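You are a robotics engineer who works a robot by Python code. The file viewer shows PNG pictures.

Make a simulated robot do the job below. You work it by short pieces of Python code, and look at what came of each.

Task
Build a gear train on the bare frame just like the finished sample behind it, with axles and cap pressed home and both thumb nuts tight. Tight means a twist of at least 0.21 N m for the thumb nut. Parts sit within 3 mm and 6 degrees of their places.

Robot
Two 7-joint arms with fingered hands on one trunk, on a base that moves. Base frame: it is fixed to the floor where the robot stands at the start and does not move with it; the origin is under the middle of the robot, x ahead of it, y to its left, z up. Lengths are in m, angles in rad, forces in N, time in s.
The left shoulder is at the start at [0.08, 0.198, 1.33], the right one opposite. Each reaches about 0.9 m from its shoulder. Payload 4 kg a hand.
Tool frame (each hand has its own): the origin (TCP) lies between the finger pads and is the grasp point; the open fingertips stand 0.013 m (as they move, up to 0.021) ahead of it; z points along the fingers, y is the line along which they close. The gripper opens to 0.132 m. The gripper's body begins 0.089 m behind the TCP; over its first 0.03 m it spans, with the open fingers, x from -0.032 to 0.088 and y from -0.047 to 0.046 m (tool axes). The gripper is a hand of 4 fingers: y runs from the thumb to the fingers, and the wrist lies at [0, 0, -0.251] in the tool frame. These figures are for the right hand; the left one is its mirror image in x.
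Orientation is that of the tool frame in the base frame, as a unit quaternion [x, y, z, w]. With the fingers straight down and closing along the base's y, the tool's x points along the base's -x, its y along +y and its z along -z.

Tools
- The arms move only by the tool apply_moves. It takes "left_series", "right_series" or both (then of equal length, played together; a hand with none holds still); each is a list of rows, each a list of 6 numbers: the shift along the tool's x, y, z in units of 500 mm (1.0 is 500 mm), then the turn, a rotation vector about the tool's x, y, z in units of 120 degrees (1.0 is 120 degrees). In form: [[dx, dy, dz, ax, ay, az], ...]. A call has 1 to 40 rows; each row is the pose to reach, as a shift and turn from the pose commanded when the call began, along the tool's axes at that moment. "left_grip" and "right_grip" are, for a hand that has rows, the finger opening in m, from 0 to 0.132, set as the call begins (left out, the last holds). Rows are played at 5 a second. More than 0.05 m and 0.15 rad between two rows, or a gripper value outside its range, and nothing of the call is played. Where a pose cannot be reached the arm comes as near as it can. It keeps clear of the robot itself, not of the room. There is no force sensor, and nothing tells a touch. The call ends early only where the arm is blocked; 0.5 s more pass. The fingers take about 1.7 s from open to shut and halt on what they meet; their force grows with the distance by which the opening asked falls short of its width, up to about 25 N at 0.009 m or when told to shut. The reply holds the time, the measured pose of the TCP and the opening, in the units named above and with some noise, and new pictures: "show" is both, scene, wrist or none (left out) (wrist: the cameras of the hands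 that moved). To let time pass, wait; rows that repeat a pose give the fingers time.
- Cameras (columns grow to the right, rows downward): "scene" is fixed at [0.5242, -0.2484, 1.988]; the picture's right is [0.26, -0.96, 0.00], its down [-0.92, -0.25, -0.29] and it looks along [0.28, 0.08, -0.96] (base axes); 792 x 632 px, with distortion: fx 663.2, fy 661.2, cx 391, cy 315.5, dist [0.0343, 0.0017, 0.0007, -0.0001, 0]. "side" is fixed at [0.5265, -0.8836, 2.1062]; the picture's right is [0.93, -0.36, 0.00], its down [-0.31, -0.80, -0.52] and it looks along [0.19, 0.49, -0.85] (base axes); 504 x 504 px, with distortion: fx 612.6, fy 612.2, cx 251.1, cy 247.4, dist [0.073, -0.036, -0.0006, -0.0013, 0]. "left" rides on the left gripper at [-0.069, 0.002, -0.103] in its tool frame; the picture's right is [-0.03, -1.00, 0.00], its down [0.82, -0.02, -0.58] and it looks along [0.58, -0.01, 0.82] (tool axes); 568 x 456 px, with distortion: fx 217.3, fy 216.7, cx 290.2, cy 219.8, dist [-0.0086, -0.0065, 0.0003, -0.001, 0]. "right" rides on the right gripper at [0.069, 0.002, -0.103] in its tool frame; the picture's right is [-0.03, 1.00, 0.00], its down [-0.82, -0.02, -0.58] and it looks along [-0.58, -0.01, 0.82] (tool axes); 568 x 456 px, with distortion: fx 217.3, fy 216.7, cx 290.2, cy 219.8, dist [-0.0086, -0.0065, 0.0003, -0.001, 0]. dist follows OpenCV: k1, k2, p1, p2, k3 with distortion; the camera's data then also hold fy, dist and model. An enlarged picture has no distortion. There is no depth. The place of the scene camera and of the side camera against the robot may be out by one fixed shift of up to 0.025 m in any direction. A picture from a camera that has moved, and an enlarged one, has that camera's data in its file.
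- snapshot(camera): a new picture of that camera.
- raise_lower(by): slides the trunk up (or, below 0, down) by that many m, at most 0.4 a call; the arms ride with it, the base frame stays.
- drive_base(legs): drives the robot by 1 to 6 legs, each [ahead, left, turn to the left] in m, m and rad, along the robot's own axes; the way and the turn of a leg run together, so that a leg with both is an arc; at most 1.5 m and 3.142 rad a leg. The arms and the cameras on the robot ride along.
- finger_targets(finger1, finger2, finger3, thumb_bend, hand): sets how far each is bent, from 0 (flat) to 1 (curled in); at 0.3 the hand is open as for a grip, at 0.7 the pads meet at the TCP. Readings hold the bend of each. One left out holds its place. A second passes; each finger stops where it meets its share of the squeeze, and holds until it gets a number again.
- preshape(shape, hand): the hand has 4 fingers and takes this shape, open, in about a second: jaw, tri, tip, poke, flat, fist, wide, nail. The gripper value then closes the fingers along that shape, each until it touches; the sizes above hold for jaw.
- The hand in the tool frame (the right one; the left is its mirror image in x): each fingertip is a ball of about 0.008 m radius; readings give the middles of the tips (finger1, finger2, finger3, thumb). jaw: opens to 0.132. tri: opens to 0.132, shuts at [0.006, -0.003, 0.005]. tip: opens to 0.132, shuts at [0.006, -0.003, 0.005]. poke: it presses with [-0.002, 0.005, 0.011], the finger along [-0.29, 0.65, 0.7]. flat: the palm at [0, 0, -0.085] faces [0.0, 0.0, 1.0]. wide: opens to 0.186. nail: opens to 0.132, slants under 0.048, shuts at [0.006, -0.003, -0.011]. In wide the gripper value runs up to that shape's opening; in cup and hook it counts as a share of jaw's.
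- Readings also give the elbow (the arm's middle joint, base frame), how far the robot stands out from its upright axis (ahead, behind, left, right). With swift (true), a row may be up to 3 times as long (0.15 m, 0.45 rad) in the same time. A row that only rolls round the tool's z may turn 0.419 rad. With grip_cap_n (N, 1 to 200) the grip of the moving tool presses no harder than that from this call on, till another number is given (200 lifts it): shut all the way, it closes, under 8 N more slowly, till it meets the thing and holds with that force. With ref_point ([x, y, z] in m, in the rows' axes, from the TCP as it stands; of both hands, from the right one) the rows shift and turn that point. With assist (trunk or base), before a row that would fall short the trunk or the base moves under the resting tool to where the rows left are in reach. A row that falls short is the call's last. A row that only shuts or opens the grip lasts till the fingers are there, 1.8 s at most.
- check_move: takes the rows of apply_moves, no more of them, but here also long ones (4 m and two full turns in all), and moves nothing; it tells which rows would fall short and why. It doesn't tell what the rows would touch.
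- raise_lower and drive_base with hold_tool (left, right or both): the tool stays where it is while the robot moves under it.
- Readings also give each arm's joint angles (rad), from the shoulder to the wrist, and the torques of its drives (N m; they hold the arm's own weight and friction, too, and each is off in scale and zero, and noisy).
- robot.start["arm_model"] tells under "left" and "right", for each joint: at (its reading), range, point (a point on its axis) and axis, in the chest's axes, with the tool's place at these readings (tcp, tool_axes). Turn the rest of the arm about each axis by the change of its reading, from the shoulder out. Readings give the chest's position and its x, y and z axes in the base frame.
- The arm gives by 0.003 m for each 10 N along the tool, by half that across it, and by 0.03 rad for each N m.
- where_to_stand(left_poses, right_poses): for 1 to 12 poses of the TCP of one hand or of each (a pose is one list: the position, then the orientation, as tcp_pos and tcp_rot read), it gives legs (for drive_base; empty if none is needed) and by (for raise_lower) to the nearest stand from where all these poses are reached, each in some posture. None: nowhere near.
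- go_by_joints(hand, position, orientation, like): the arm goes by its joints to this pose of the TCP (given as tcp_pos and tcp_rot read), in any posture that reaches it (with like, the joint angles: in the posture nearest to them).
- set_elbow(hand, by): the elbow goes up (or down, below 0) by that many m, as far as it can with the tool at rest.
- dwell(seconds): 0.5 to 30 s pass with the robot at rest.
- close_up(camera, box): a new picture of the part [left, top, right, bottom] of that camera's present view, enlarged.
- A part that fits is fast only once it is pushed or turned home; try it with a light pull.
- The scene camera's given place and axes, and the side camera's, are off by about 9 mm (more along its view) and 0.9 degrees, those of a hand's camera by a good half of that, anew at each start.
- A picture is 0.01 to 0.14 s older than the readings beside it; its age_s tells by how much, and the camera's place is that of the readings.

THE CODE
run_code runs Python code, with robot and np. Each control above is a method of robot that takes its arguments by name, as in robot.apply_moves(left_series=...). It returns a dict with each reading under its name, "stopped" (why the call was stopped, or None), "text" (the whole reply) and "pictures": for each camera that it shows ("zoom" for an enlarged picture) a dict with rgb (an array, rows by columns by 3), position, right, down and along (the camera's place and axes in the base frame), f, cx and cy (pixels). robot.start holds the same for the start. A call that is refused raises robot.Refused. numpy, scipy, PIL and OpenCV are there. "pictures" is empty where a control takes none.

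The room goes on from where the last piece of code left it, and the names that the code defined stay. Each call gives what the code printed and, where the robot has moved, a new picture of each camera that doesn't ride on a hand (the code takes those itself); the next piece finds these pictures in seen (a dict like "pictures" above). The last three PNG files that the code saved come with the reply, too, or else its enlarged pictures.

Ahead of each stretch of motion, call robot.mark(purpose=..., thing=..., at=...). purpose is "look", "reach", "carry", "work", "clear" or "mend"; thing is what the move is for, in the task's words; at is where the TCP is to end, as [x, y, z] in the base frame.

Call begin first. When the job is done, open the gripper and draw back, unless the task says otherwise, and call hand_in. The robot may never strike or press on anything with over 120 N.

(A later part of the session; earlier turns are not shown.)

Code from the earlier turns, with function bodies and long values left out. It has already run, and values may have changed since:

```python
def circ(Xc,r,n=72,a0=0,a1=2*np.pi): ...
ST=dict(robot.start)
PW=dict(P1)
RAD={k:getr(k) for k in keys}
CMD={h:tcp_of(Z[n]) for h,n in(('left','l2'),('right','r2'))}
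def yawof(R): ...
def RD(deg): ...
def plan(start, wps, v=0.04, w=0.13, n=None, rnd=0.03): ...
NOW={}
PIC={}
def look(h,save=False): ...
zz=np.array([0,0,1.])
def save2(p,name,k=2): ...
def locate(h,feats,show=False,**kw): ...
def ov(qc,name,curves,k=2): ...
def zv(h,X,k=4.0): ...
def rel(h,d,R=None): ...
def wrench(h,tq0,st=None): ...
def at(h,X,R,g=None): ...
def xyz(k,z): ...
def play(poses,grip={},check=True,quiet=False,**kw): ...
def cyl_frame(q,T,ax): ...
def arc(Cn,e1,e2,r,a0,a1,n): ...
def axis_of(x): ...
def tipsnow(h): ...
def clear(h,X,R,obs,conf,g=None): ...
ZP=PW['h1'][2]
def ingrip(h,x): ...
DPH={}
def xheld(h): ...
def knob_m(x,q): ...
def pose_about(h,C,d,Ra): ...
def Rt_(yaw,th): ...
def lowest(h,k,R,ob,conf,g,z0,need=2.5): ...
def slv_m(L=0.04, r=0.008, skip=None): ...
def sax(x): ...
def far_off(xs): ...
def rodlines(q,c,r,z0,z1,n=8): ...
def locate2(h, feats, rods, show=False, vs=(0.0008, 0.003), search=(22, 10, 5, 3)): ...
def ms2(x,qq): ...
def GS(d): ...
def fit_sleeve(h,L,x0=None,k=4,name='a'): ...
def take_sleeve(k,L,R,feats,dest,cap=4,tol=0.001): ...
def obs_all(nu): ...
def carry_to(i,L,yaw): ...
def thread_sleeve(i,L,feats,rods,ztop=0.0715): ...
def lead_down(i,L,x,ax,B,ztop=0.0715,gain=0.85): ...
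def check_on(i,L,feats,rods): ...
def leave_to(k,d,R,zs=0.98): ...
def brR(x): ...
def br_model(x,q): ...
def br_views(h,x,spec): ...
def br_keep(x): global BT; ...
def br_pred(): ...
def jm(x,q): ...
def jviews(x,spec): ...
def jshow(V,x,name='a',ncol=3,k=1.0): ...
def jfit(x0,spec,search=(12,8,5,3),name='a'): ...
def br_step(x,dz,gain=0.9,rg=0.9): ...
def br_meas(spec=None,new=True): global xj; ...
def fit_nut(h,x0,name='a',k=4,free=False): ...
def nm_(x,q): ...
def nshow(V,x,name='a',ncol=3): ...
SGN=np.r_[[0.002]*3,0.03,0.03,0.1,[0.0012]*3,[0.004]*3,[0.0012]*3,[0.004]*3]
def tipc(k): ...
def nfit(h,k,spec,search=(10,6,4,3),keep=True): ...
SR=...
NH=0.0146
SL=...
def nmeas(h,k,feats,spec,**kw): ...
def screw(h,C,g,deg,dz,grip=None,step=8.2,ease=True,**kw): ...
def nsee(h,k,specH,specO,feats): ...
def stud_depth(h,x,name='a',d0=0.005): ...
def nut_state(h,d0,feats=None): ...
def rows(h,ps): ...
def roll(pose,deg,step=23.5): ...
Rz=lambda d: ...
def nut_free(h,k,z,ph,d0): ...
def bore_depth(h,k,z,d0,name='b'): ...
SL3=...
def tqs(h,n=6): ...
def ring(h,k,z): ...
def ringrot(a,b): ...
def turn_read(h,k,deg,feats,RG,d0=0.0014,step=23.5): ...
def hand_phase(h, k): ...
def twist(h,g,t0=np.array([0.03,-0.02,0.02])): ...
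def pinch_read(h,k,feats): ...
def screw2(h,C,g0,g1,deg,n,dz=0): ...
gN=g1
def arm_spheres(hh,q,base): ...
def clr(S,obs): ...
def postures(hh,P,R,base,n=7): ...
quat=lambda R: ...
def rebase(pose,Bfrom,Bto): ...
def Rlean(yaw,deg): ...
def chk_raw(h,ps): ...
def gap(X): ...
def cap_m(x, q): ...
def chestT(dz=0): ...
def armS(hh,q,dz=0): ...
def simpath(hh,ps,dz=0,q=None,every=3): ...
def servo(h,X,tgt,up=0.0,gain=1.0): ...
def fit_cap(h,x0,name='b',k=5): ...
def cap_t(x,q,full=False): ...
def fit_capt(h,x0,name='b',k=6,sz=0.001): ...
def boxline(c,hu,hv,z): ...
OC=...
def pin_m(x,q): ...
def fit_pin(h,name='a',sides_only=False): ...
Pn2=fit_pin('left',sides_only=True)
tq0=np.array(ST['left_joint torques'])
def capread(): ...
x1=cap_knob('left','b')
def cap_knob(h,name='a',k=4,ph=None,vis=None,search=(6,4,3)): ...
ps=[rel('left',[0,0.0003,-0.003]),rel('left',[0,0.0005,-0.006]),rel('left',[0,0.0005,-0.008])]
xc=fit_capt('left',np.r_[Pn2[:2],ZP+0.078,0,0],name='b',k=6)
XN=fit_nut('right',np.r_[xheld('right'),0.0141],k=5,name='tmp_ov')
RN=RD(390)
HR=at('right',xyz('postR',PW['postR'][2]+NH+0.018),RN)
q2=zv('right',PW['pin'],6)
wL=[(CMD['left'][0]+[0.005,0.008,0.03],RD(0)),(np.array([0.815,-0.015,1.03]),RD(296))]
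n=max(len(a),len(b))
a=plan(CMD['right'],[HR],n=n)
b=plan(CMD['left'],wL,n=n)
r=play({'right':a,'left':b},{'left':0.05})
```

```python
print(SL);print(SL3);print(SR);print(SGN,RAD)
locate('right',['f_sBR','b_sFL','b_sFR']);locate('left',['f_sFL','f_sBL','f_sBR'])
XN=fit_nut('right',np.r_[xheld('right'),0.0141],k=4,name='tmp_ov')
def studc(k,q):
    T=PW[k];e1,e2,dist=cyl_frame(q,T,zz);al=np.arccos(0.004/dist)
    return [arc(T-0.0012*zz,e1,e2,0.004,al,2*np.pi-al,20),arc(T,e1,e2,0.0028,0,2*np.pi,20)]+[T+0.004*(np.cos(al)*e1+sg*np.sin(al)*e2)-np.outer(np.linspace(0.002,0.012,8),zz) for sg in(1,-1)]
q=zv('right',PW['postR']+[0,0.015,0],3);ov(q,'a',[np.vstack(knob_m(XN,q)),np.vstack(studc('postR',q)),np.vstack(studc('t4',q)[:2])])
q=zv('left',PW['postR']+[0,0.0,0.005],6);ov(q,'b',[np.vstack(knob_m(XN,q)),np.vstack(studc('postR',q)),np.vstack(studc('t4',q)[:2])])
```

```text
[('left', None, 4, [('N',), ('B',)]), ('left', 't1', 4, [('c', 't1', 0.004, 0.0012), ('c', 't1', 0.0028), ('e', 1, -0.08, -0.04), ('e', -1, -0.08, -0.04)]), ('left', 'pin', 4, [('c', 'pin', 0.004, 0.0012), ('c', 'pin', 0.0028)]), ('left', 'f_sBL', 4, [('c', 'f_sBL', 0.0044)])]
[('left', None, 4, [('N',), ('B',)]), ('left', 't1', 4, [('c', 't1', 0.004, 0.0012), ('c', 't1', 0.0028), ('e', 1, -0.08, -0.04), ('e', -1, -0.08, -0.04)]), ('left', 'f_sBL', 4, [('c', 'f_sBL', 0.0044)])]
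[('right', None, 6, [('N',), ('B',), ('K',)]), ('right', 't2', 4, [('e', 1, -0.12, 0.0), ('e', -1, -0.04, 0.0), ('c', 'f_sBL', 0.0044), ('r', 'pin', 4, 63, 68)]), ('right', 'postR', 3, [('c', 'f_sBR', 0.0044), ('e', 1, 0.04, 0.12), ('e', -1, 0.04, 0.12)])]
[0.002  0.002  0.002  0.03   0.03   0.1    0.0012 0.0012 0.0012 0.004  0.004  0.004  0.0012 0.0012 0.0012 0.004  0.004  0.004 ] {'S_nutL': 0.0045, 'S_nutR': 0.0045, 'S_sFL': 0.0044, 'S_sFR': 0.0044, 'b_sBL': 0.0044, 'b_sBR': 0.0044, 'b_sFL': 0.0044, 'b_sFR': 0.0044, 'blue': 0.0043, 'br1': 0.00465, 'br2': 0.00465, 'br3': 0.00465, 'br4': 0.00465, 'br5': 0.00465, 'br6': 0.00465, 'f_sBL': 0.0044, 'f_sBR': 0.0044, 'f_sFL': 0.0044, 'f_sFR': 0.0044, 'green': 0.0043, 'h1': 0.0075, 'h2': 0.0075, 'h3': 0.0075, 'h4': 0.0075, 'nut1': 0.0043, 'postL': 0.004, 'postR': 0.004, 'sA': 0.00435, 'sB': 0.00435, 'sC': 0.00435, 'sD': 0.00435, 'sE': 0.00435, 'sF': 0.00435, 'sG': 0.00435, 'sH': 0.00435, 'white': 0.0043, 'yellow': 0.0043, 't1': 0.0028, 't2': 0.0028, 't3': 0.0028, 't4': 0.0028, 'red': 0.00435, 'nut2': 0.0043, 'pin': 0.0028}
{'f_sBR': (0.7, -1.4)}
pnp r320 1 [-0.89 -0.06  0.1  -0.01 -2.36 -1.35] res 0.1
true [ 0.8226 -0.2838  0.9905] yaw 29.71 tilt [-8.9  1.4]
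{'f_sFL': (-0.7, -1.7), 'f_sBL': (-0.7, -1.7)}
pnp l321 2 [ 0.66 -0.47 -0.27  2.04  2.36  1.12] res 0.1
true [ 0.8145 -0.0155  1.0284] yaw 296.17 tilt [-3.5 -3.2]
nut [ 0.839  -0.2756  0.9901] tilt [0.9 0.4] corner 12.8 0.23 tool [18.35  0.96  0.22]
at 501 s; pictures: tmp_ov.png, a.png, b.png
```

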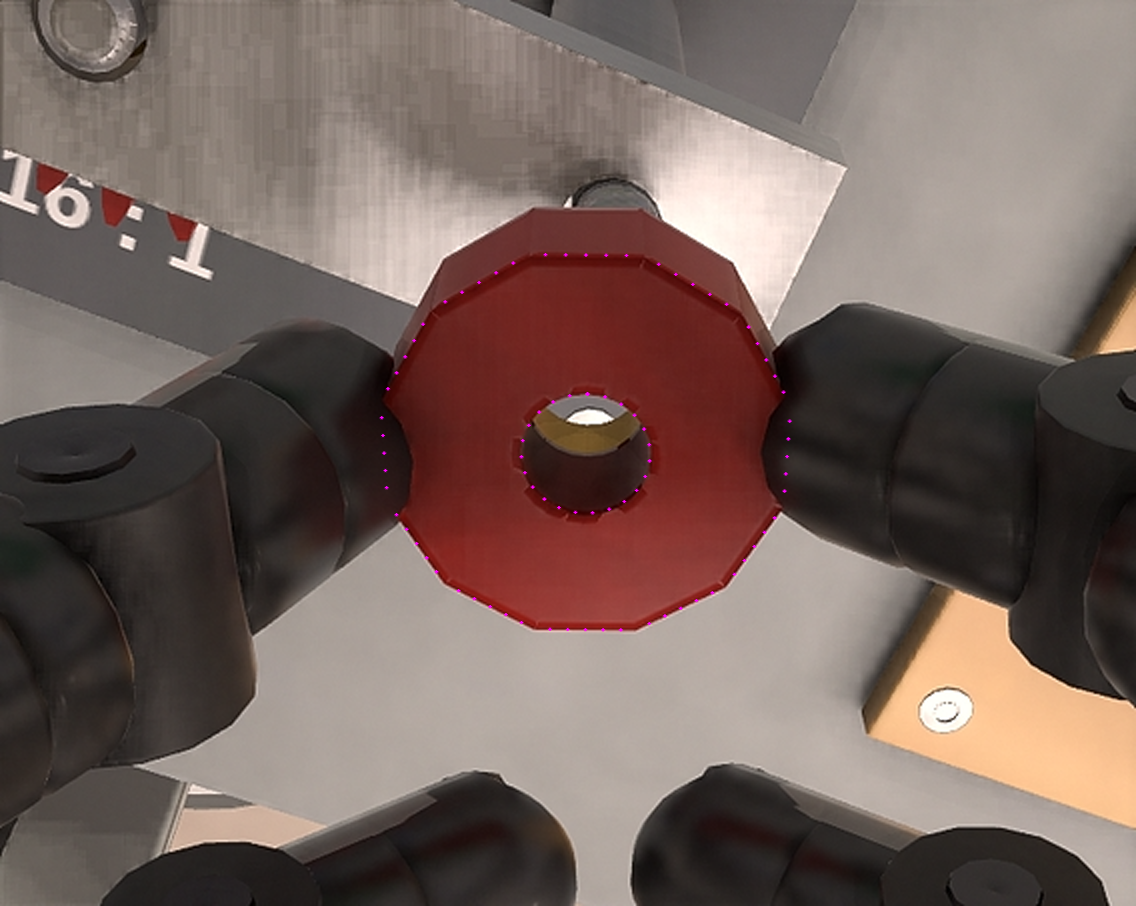

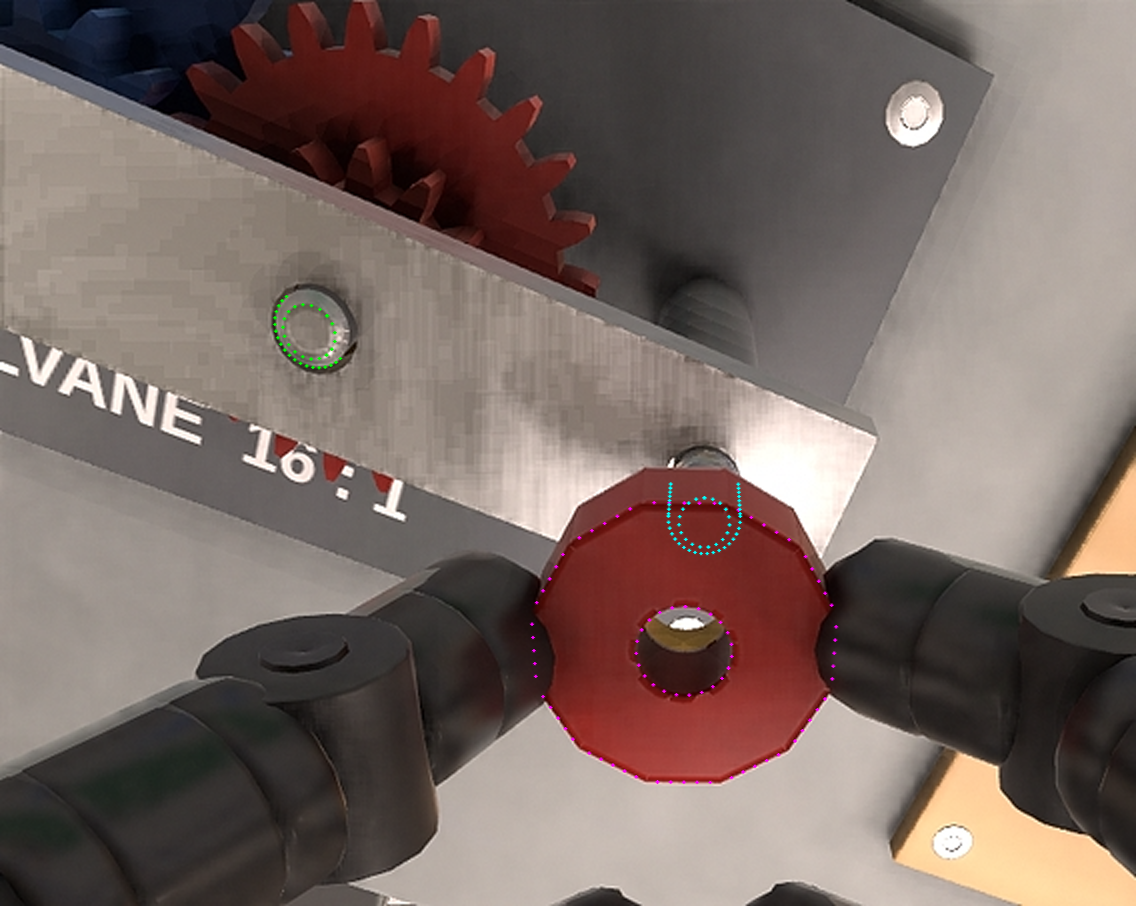

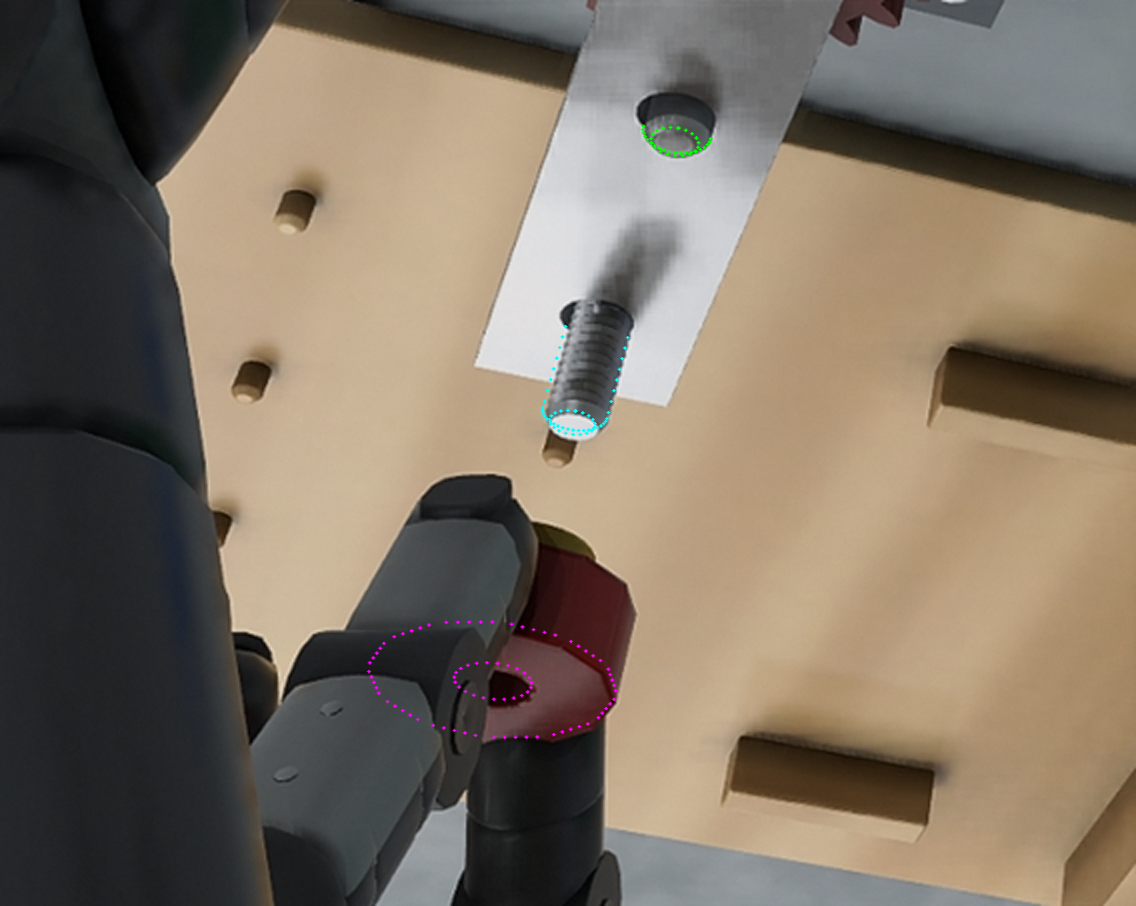

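```python
SRR=[('right',None,4,[('N',),('B',)]),('right','t4',4,tipc('t4')),('right','t3',4,tipc('t3')),('right','t2',4,tipc('t2')),('right','f_sBR',4,[('c','f_sBR',0.0044)]),('right','b_sFL',4,[('c','b_sFL',0.0044)])]
ingrip('right',XN)
x=nfit('right','postR',SRR)
bot=x[:3]-NH*axis_of(x);d=PW['postR']+[0,0,0.003]-bot;print((d*1000).round(2));d[:2]*=0.85
tq0=np.array(ST['right_joint torques'])
robot.mark(purpose='carry',thing='second thumb nut',at=[float(t) for t in CMD['right'][0]+d])
r=play({'right':[rel('right',[d[0],d[1],d[2]*t]) for t in(0.45,0.85,1)]})
locate('right',['f_sBR','b_sFL']);x=nfit('right','postR',SRR)
look('left');locate('left',['f_sFL','f_sBL']);q=zv('left',PW['postR']+[0,0.0,0.005],6);ov(q,'b',[np.vstack(knob_m(np.r_[x[:6],0.0141],q)),np.vstack(studc('postR',q)),np.vstack(studc('t4',q)[:2])])
```

```text
in tool [18.35  0.96  0.22] axis [ 0.6  -0.17] dph 13.1
bottom-stud top [-1.43  1.45 17.08] top over plate 122.00 tilt [0.7 0.5] corner 12.9 res 0.32 v [-1.5 -0.2  0.1 -1.   1.3 -2.2  0.7 -0.5 -0.3  2.   2.4  1.1]
in tool [18.5   0.97  0.03] axis [ 0.41 -0.29] dph 13.0
[  1.43  -1.45 -14.08]
right r322 tcp [ 0.8237 -0.2863  0.9768] yaw 30.22 err mm [-1.8 -1.  -0.6] mrad [1.9 1.7 3.8] grip 0.0201 q [-0.112, -0.806, 1.595, 1.066, 2.262, 2.358, -2.768] tq [-0.63, 5.56, 11.39, 6.84, 0.05, -0.1, 0.03]
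{'f_sBR': (0.7, -1.5), 'b_sFL': (0.2, -1.4)}
pnp r322 2 [-0.97 -0.14  0.35  0.15 -0.92 -3.76] res 0.2
true [ 0.8231 -0.2854  0.9764] yaw 30.36 tilt [-3.   4.5]
bottom-stud top [-0.88  0.13  2.3 ] top over plate 107.22 tilt [0.7 0.6] corner 13.5 res 0.26 v [-1.5 -1.   0.7 -2.3  1.2 -1.4  0.7 -0.5 -0.3  2.   2.4  1.1]
in tool [18.38  0.97  0.26] axis [ 0.74 -0.28] dph 13.2
{'f_sFL': (-0.8, -1.6), 'f_sBL': (-0.8, -1.5)}
pnp l323 2 [ 0.67 -0.39 -0.35  1.76  2.33  1.34] res 0.2
true [ 0.8142 -0.0158  1.0289] yaw 296.21 tilt [-2.5 -3.1]
at 502 s; pictures: scene, side, a.png, b.png
```

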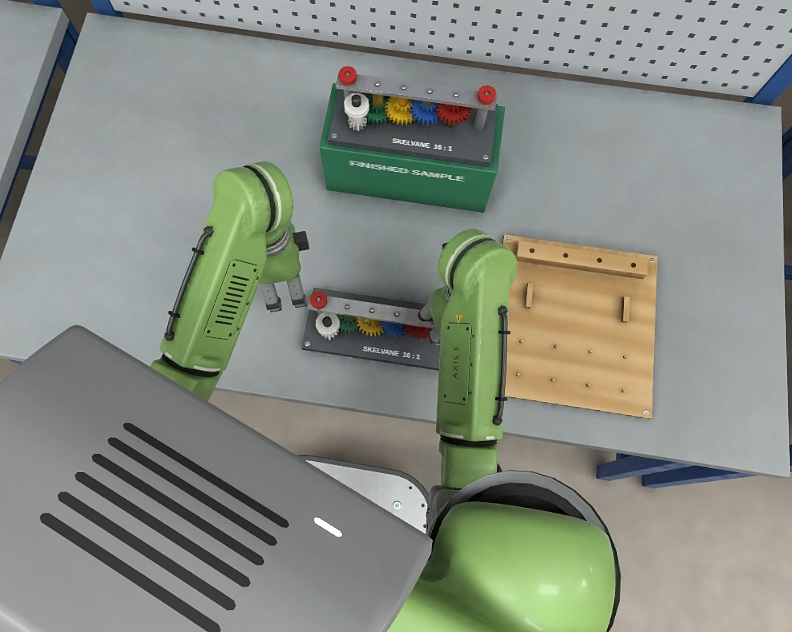

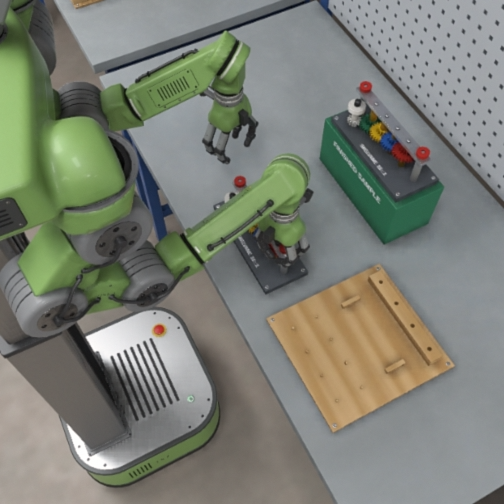

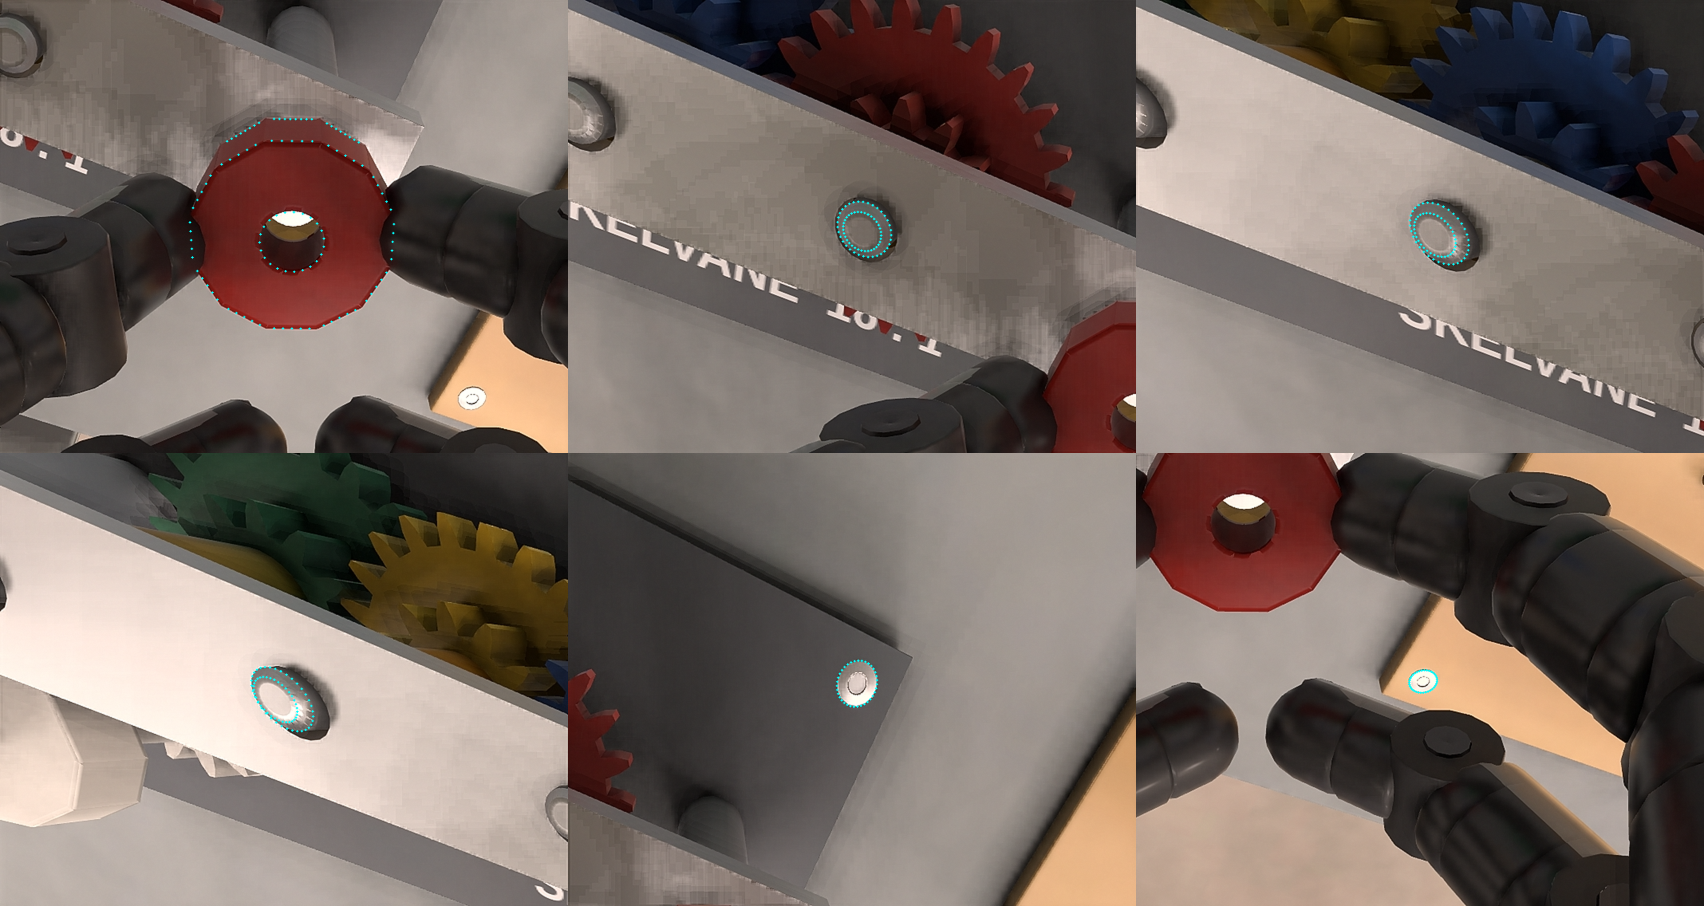

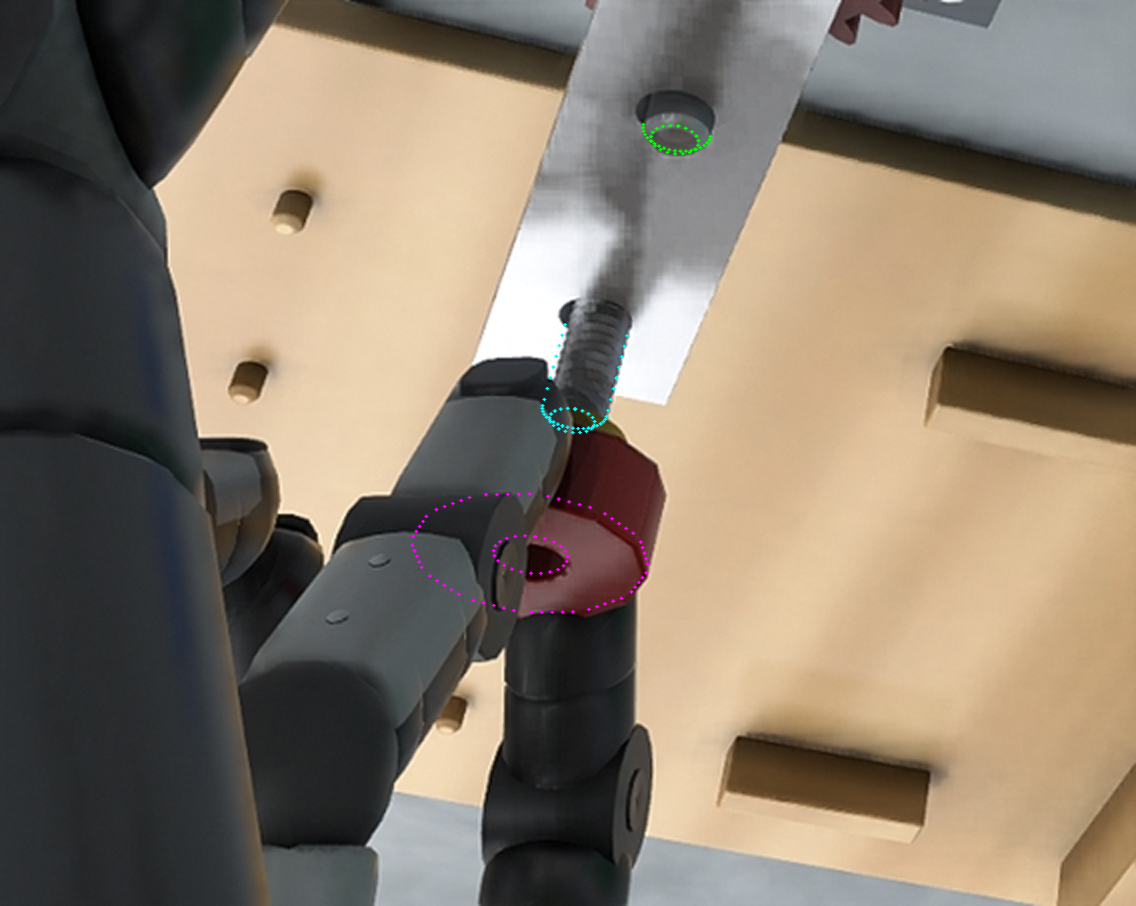

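```python
ps=[rel('right',[0.0008,-0.0001,z]) for z in(-0.0005,-0.004,-0.0075)]
robot.mark(purpose='carry',thing='second thumb nut',at=[float(t) for t in ps[-1][0]])
r=play({'right':ps});print('force',wrench('right',tq0).round(1));tipsnow('right')
locate('right',['f_sBR','b_sFL']);x=nfit('right','postR',SRR);print('CMD z',CMD['right'][0][2])
y=stud_depth('right',x,'b',d0=0.009)
```

```text
right r324 tcp [ 0.8247 -0.2868  0.9697] yaw 30.22 err mm [-1.7 -1.4 -0.2] mrad [3.  4.  3.8] grip 0.0201 q [-0.11, -0.794, 1.569, 1.068, 2.279, 2.337, -2.754] tq [-0.43, 4.59, 11.4, 7.05, -0.02, -0.11, 0.0]
force [ 1.7  0.8 -1.7]
502.8 0.0201 [0.64, 0.7, 0.7, 0.63] [[18.1, 19.2, 4.6], [-17.6, 10.2, 3.0], [-18.0, -9.6, 1.8], [18.5, -19.3, 4.6]]
{'f_sBR': (0.5, -1.7), 'b_sFL': (-0.2, -1.8)}
pnp r324 2 [-1.05 -0.34  0.3   0.87 -1.02 -3.82] res 0.2
true [ 0.8243 -0.2857  0.9692] yaw 30.37 tilt [-4.7  6. ]
bottom-stud top [ 0.08 -0.05 -4.98] top over plate 99.94 tilt [0.8 0.6] corner 13.2 res 0.28 v [-1.9 -1.   0.8 -0.3  2.2 -0.8  0.7 -0.4 -0.3  1.8  2.3  1.3]
in tool [18.37  0.96  0.26] axis [ 0.85 -0.28] dph 12.9
CMD z 0.9699340140329487
stud top under nut top 8.09 r 2.95 side -0.19 res 0.50
at 503 s; pictures: scene, side, a.png, tmp_ov.png, b.png
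```

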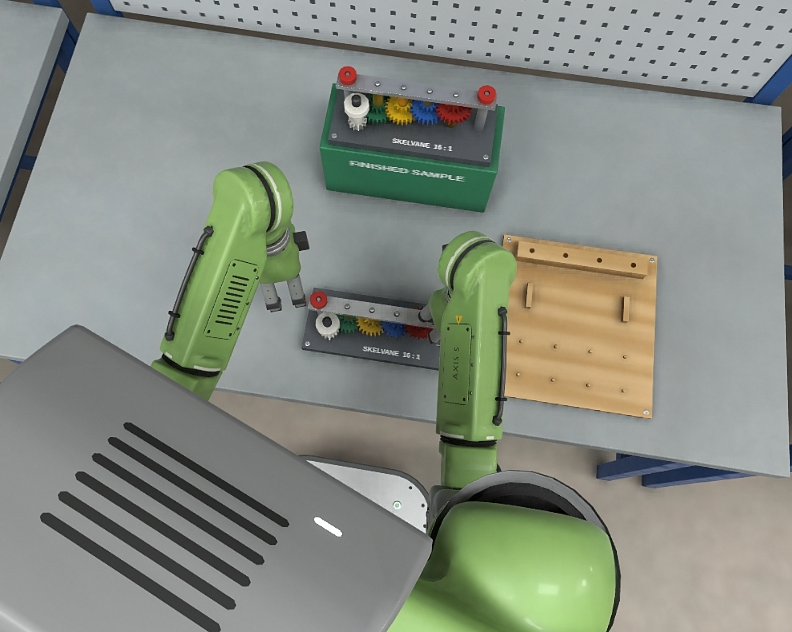

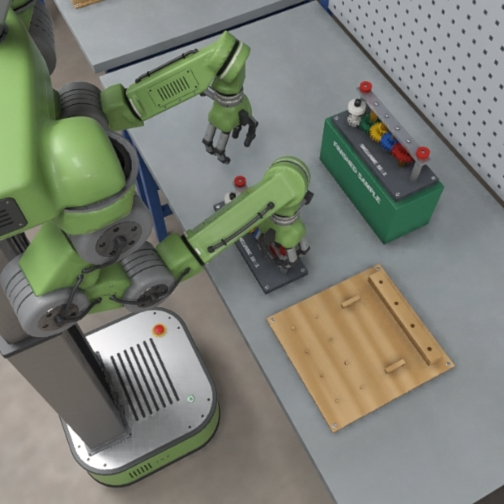

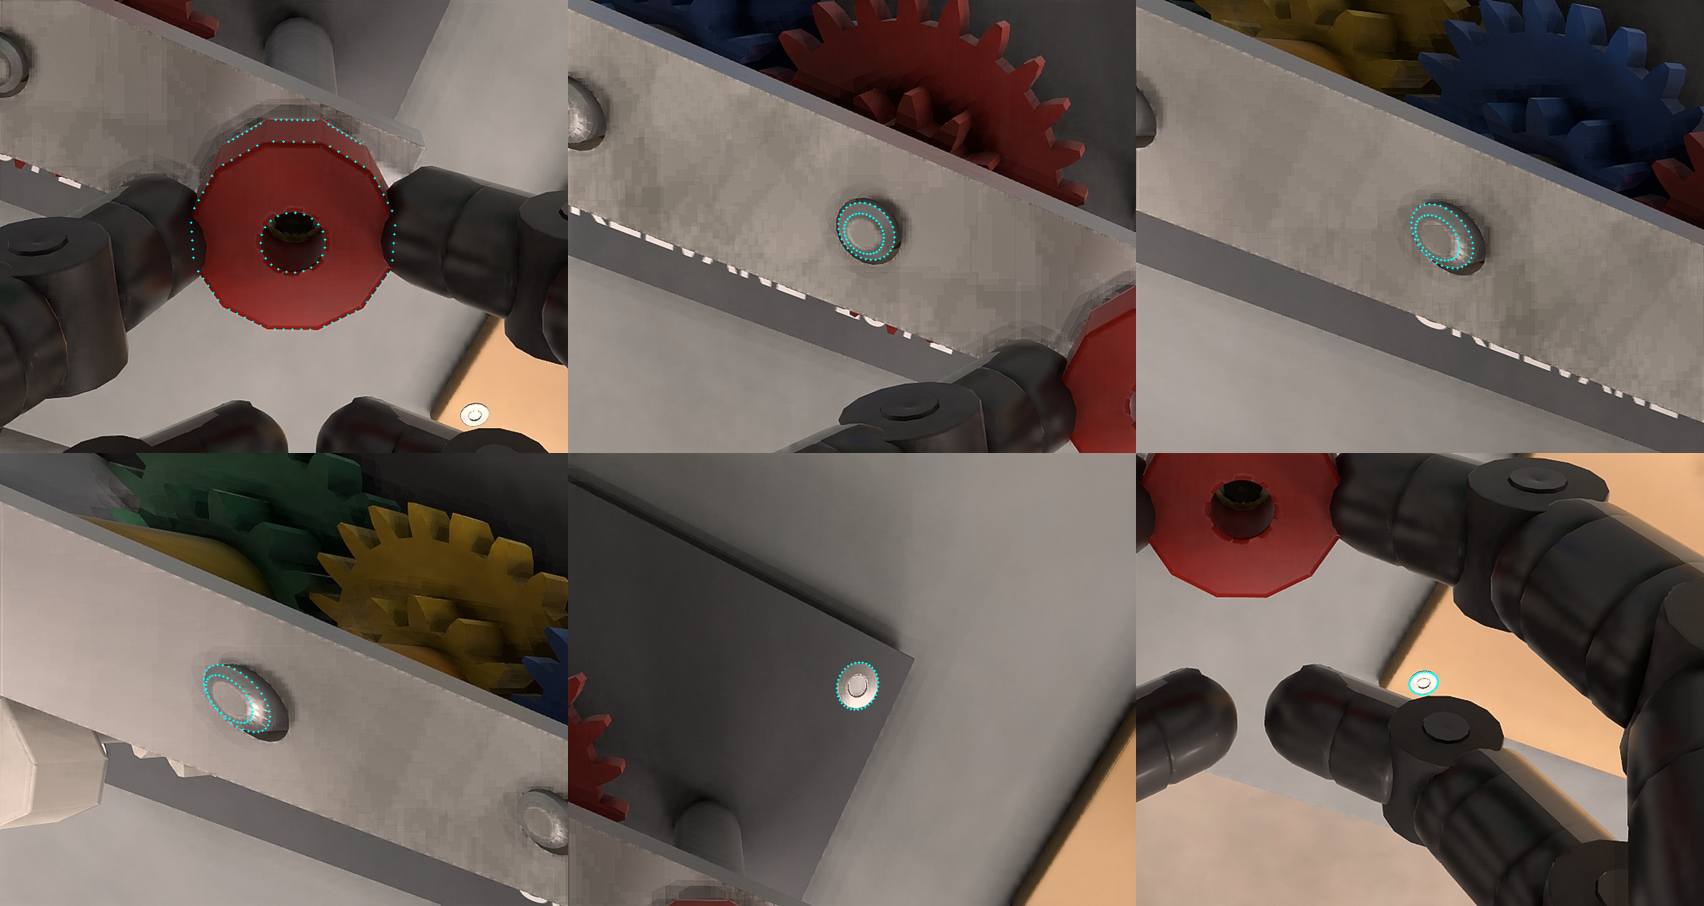

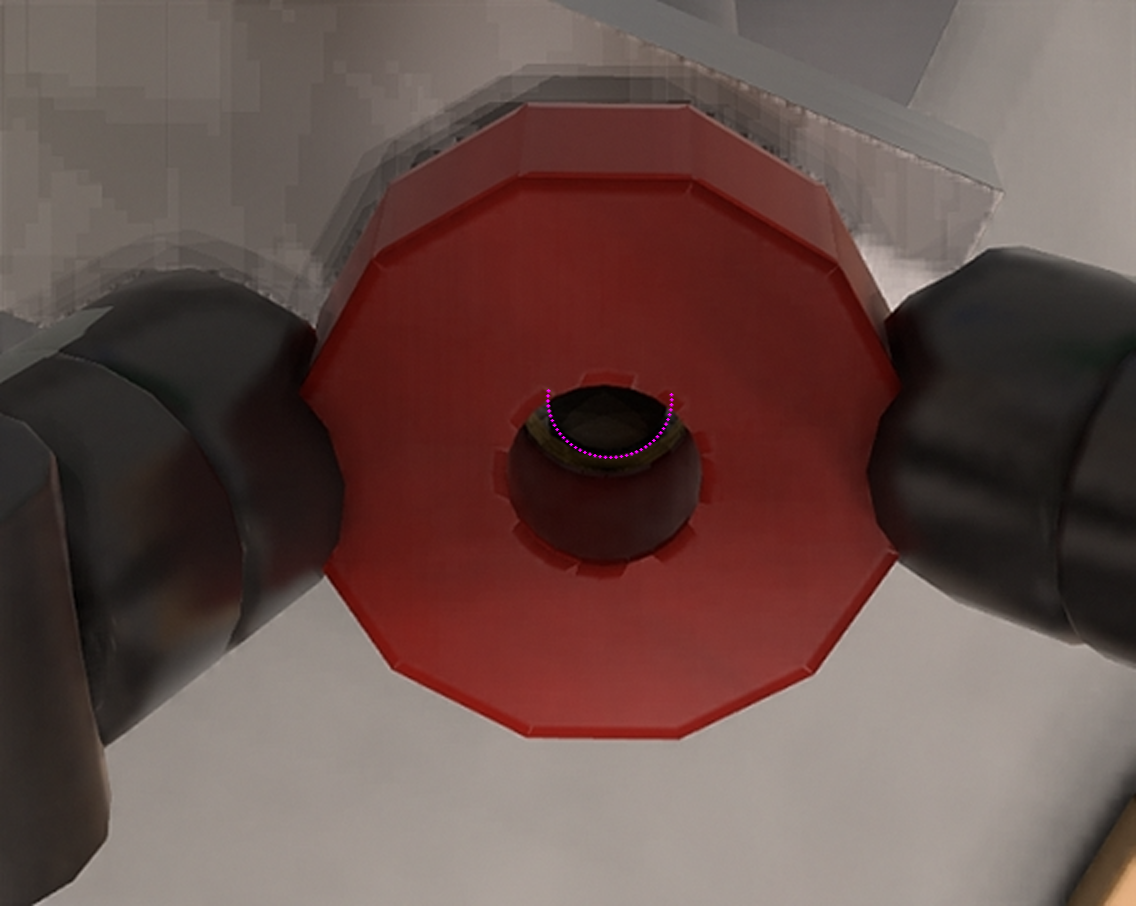

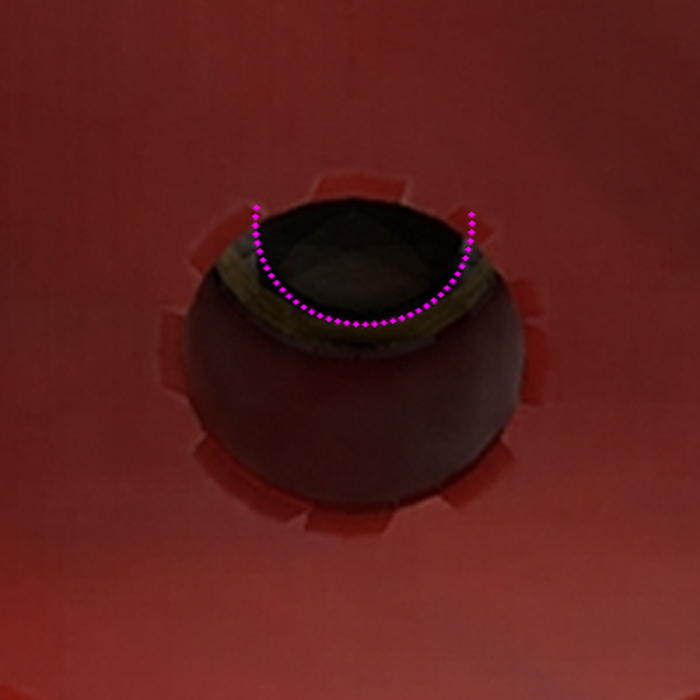

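```python
print(gN,globals().get('gNR'))
gNR=np.array([0.0181,0.0007,0.0]);h='right'
CR=(CMD[h][0]+CMD[h][1]@gNR)[:2]+[-0.0001,0.0001];print(CR,CR-PW['postR'][:2])
def orbit(pose,C,g,deg,z0,z1,n,ease=True):
    P,R=pose;sp=np.ones(n)
    if ease:sp[0]=sp[-1]=0.6
    s=np.cumsum(sp)/sp.sum();out=[]
    for t in s:
        Rn=Rz(-deg*t)@R;p=np.r_[C,0]-Rn@g;p[2]=z0+(z1-z0)*t;out.append((p,Rn))
    return out
print(Rz(90).round(2))
P0,R0=CMD[h];pre=[(np.r_[P0[:2],0.9665],R0),(np.r_[P0[:2],0.9636],R0)]
ps=pre+orbit(CMD[h],CR,gNR,312,0.9634,0.9624,38)
rw=np.array(rows(h,ps));print(np.abs(np.diff(rw[:,5])).max()*np.radians(120),chk_raw(h,ps))
```

```text
[-0.0165  0.0022  0.    ] None
[ 0.8423 -0.2769] [0.002 0.   ]
[[ 0. -1.  0.]
 [ 1.  0.  0.]
 [ 0.  0.  1.]]
0.1463824533930745 every row is in reach
at 503 s; pictures: scene, side
```

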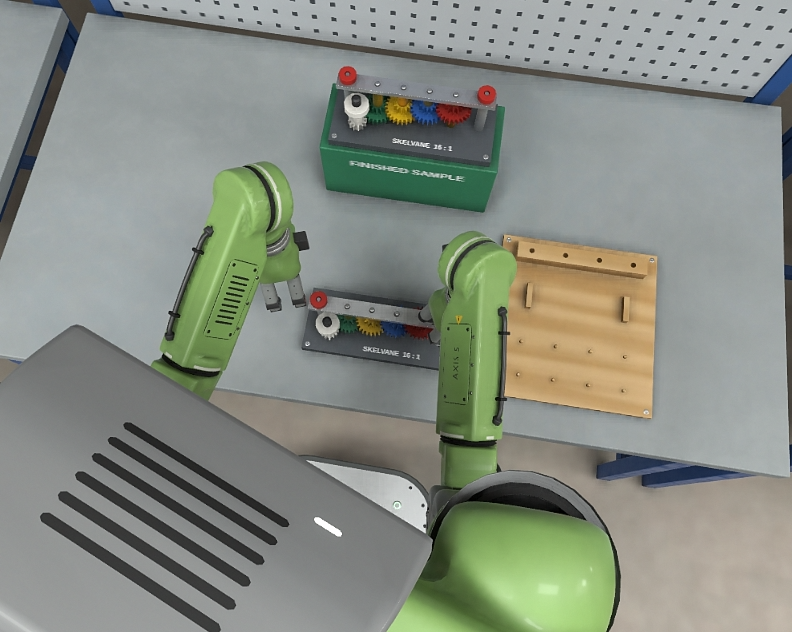

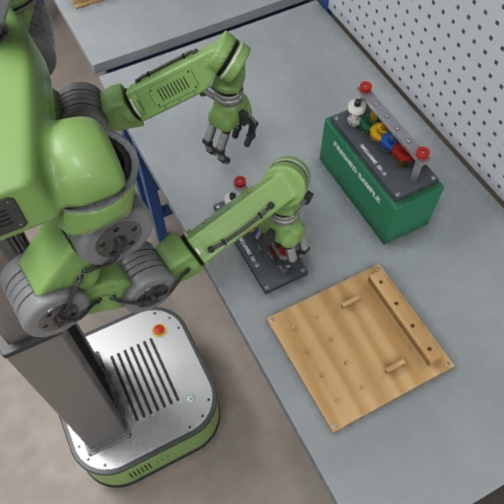

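```python
ps=pre+orbit(CMD[h],CR,gNR,170,0.9634,0.9628,21)
robot.mark(purpose='work',thing='second thumb nut',at=[float(t) for t in ps[-1][0]])
r=play({h:ps});print('force',wrench(h,tq0).round(1));tipsnow(h)
def nutread(feats=['f_sBR','f_sFR','b_sFL','b_sBL'],d0=0.0045,z=0.096,g=None):
    locate('right',feats);x=fit_nut('right',np.r_[xyz('postR',ZP+z),0,0,np.radians(DPH['right']+yawof(NOW['right'][1])),0.0141],k=5,name='a')
    print('top over plate %.2f'%((x[2]-ZP)*1000),'off',((x[:2]-PW['postR'][:2])*1000).round(2),'dph %.1f'%((np.degrees(x[5])-yawof(NOW['right'][1]))%30))
    y=stud_depth('right',x,'b',d0);twist('right',gNR if g is None else g,np.array([-0.02,-0.05,0.0]));return x,y
x,y=nutread()
```

```text
right r325 tcp [ 0.8555 -0.2662  0.9637] yaw 219.87 err mm [-1.1 -0.4  0.9] mrad [-0.9  3.7 -2.3] grip 0.0214 q [-0.148, -0.379, 1.037, 1.335, 2.035, 2.651, 0.017] tq [-0.78, 7.25, 10.85, 6.06, 0.11, -0.26, 0.05]
force [ 14.9   4.5 -11.3]
507.9 0.0214 [0.63, 0.69, 0.7, 0.63] [[17.8, 19.8, 4.9], [-17.5, 11.8, 3.0], [-18.0, -9.6, 1.8], [17.6, -18.0, 5.3]]
{'f_sBR': (-0.1, -0.2), 'f_sFR': (-0.5, -0.2)}
pnp r325 2 [-0.08 -0.08  0.83 -0.45  0.19 -0.18] res 0.2
true [ 0.8559 -0.2659  0.963 ] yaw 219.88 tilt [-3.4 -0.5]
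nut [ 0.8404 -0.2767  0.9641] tilt [-0.5 -0.3] corner 23.9 0.29 tool [18.79  1.69 -1.03]
top over plate 95.84 off [0.13 0.2 ] dph 14.0
stud top under nut top 4.80 r 2.99 side 0.02 res 0.02
side force [3.6 1.2] twist cw 0.066 raw [0.11, -0.26, 0.05]
at 508 s; pictures: scene, side, a.png, tmp_ov.png, b.png
```

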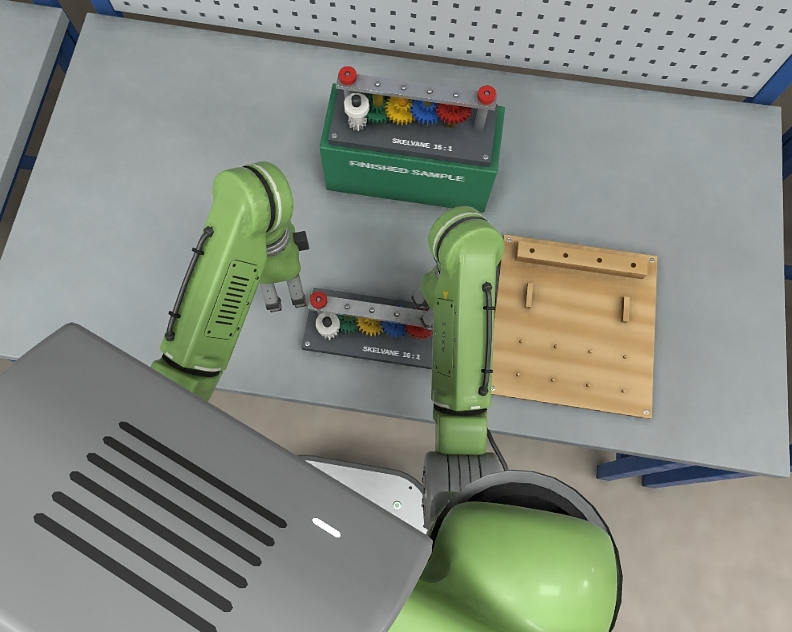

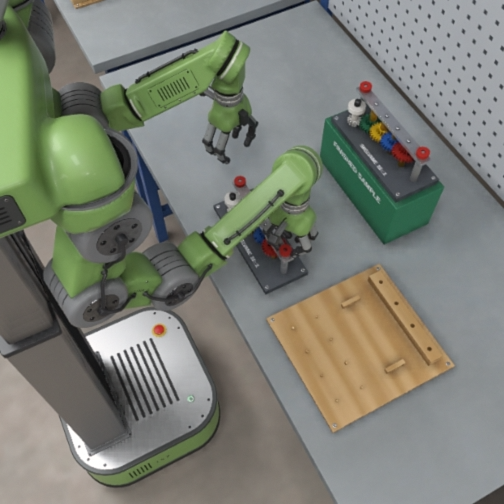

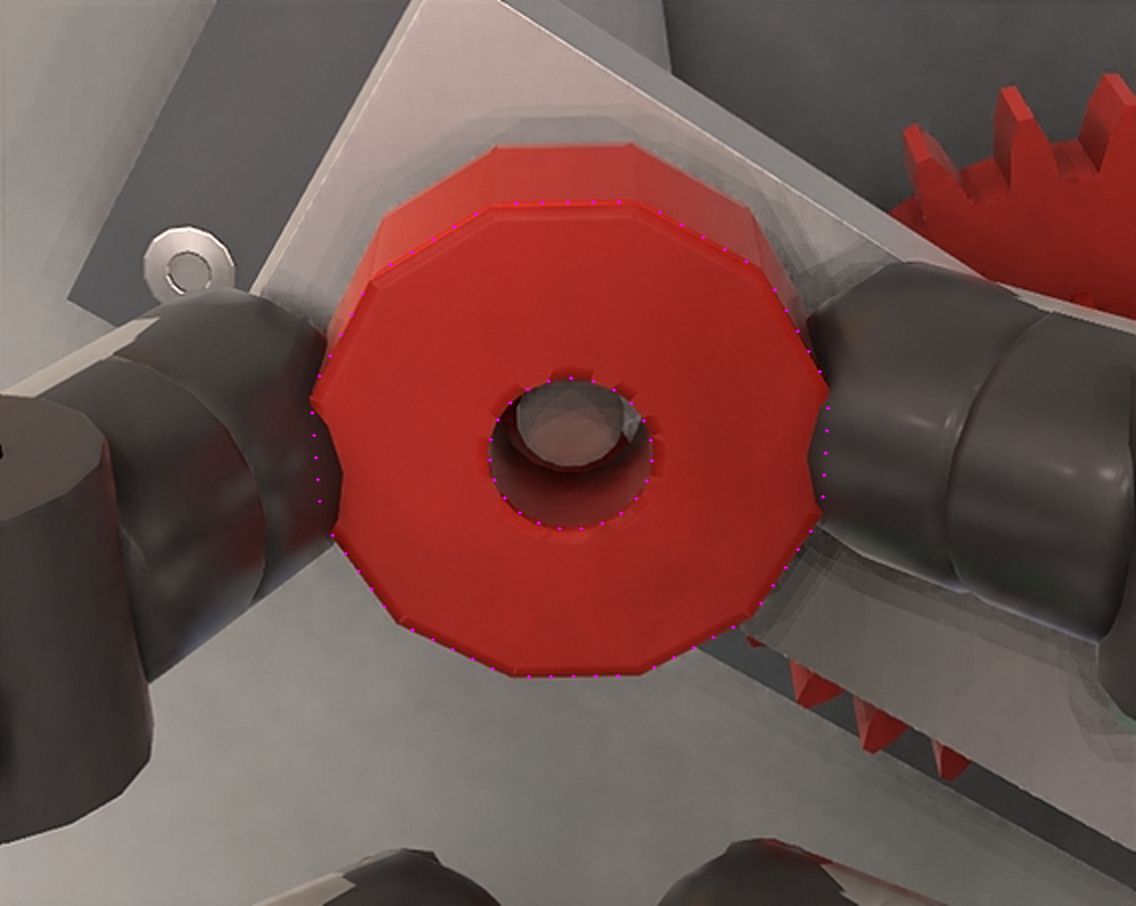

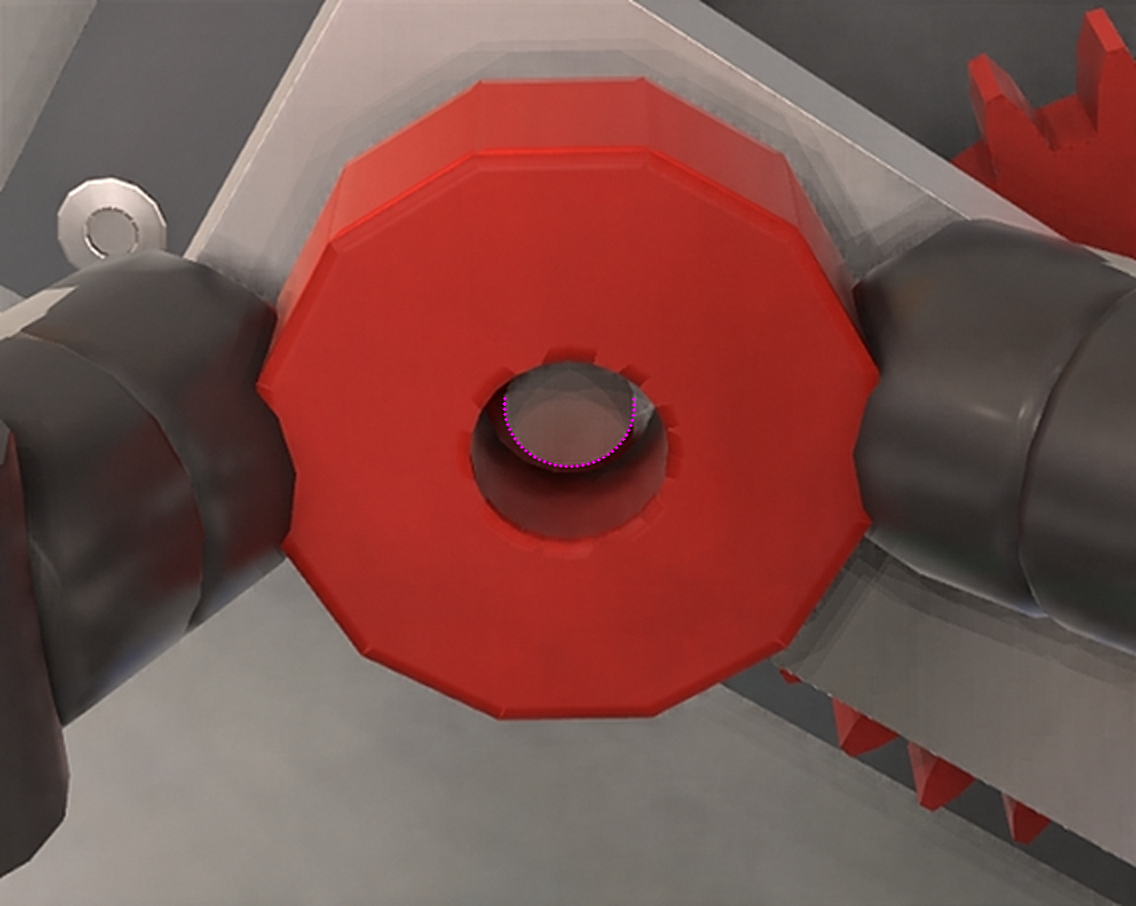

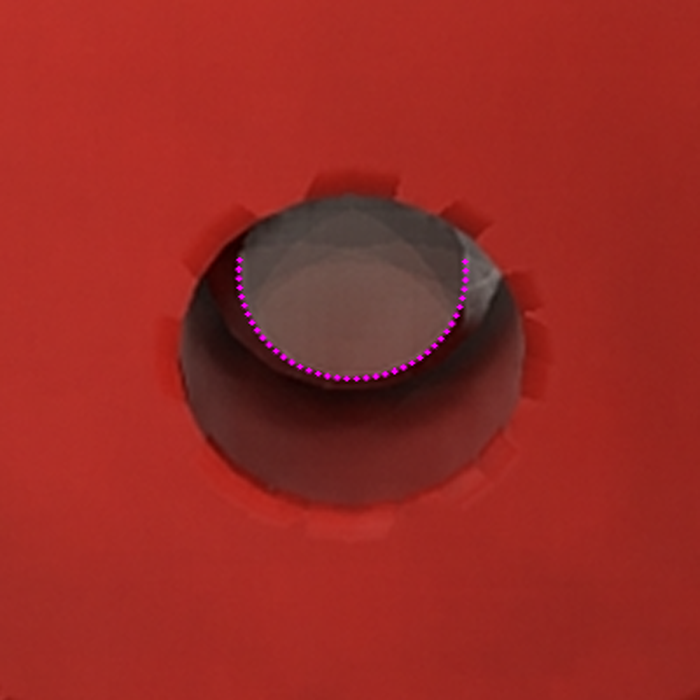

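```python
print([l for l in r['text'].split('\n') if 'allow' in l],ST['chest position'])
CR=CR+[-0.0009,0.0001]
ps=orbit(CMD[h],CR,gNR,165,0.9612,0.9606,21)
robot.mark(purpose='work',thing='second thumb nut',at=[float(t) for t in ps[-1][0]])
r=play({h:ps});tipsnow(h);print([l for l in r['text'].split('\n') if 'allow' in l])
x,y=nutread()
```

```text
["right joints allow a turn about the tool's z of: [3.142, -3.316]"] [0.4066, -0.1662, 1.3897]
right r326 tcp [ 0.8291 -0.2925  0.9595] yaw 54.90 err mm [-1.3 -1.3 -1.1] mrad [-1.  -2.4 -1.8] grip 0.0206 q [-0.093, -0.319, 0.688, 1.67, 1.929, 2.773, 2.733] tq [-1.09, 5.45, 8.06, 4.92, 0.17, 0.28, -0.02]
512.6 0.0206 [0.63, 0.69, 0.7, 0.63] [[17.8, 19.8, 4.9], [-18.0, 11.3, 2.1], [-18.0, -9.6, 1.8], [19.0, -18.4, 5.3]]
["right joints allow a turn about the tool's z of: [0.349, -6.109]"]
{'f_sBR': (0.9, -1.3), 'b_sBL': (-0.2, -0.8)}
pnp r326 2 [-1.84  0.3  -1.17  1.62  0.38  0.87] res 0.3
true [ 0.828  -0.2909  0.9605] yaw 54.87 tilt [ 4.1 -0.2]
nut [ 0.8401 -0.277   0.9631] tilt [0.2 0.6] corner 8.6 0.24 tool [18.36  1.8  -2.53]
top over plate 94.84 off [-0.25 -0.06] dph 13.7
stud top under nut top 4.36 r 3.01 side -0.02 res 0.20
side force [-2.4  0.6] twist cw 0.019 raw [0.17, 0.28, -0.02]
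at 513 s; pictures: scene, side, a.png, tmp_ov.png, b.png
```

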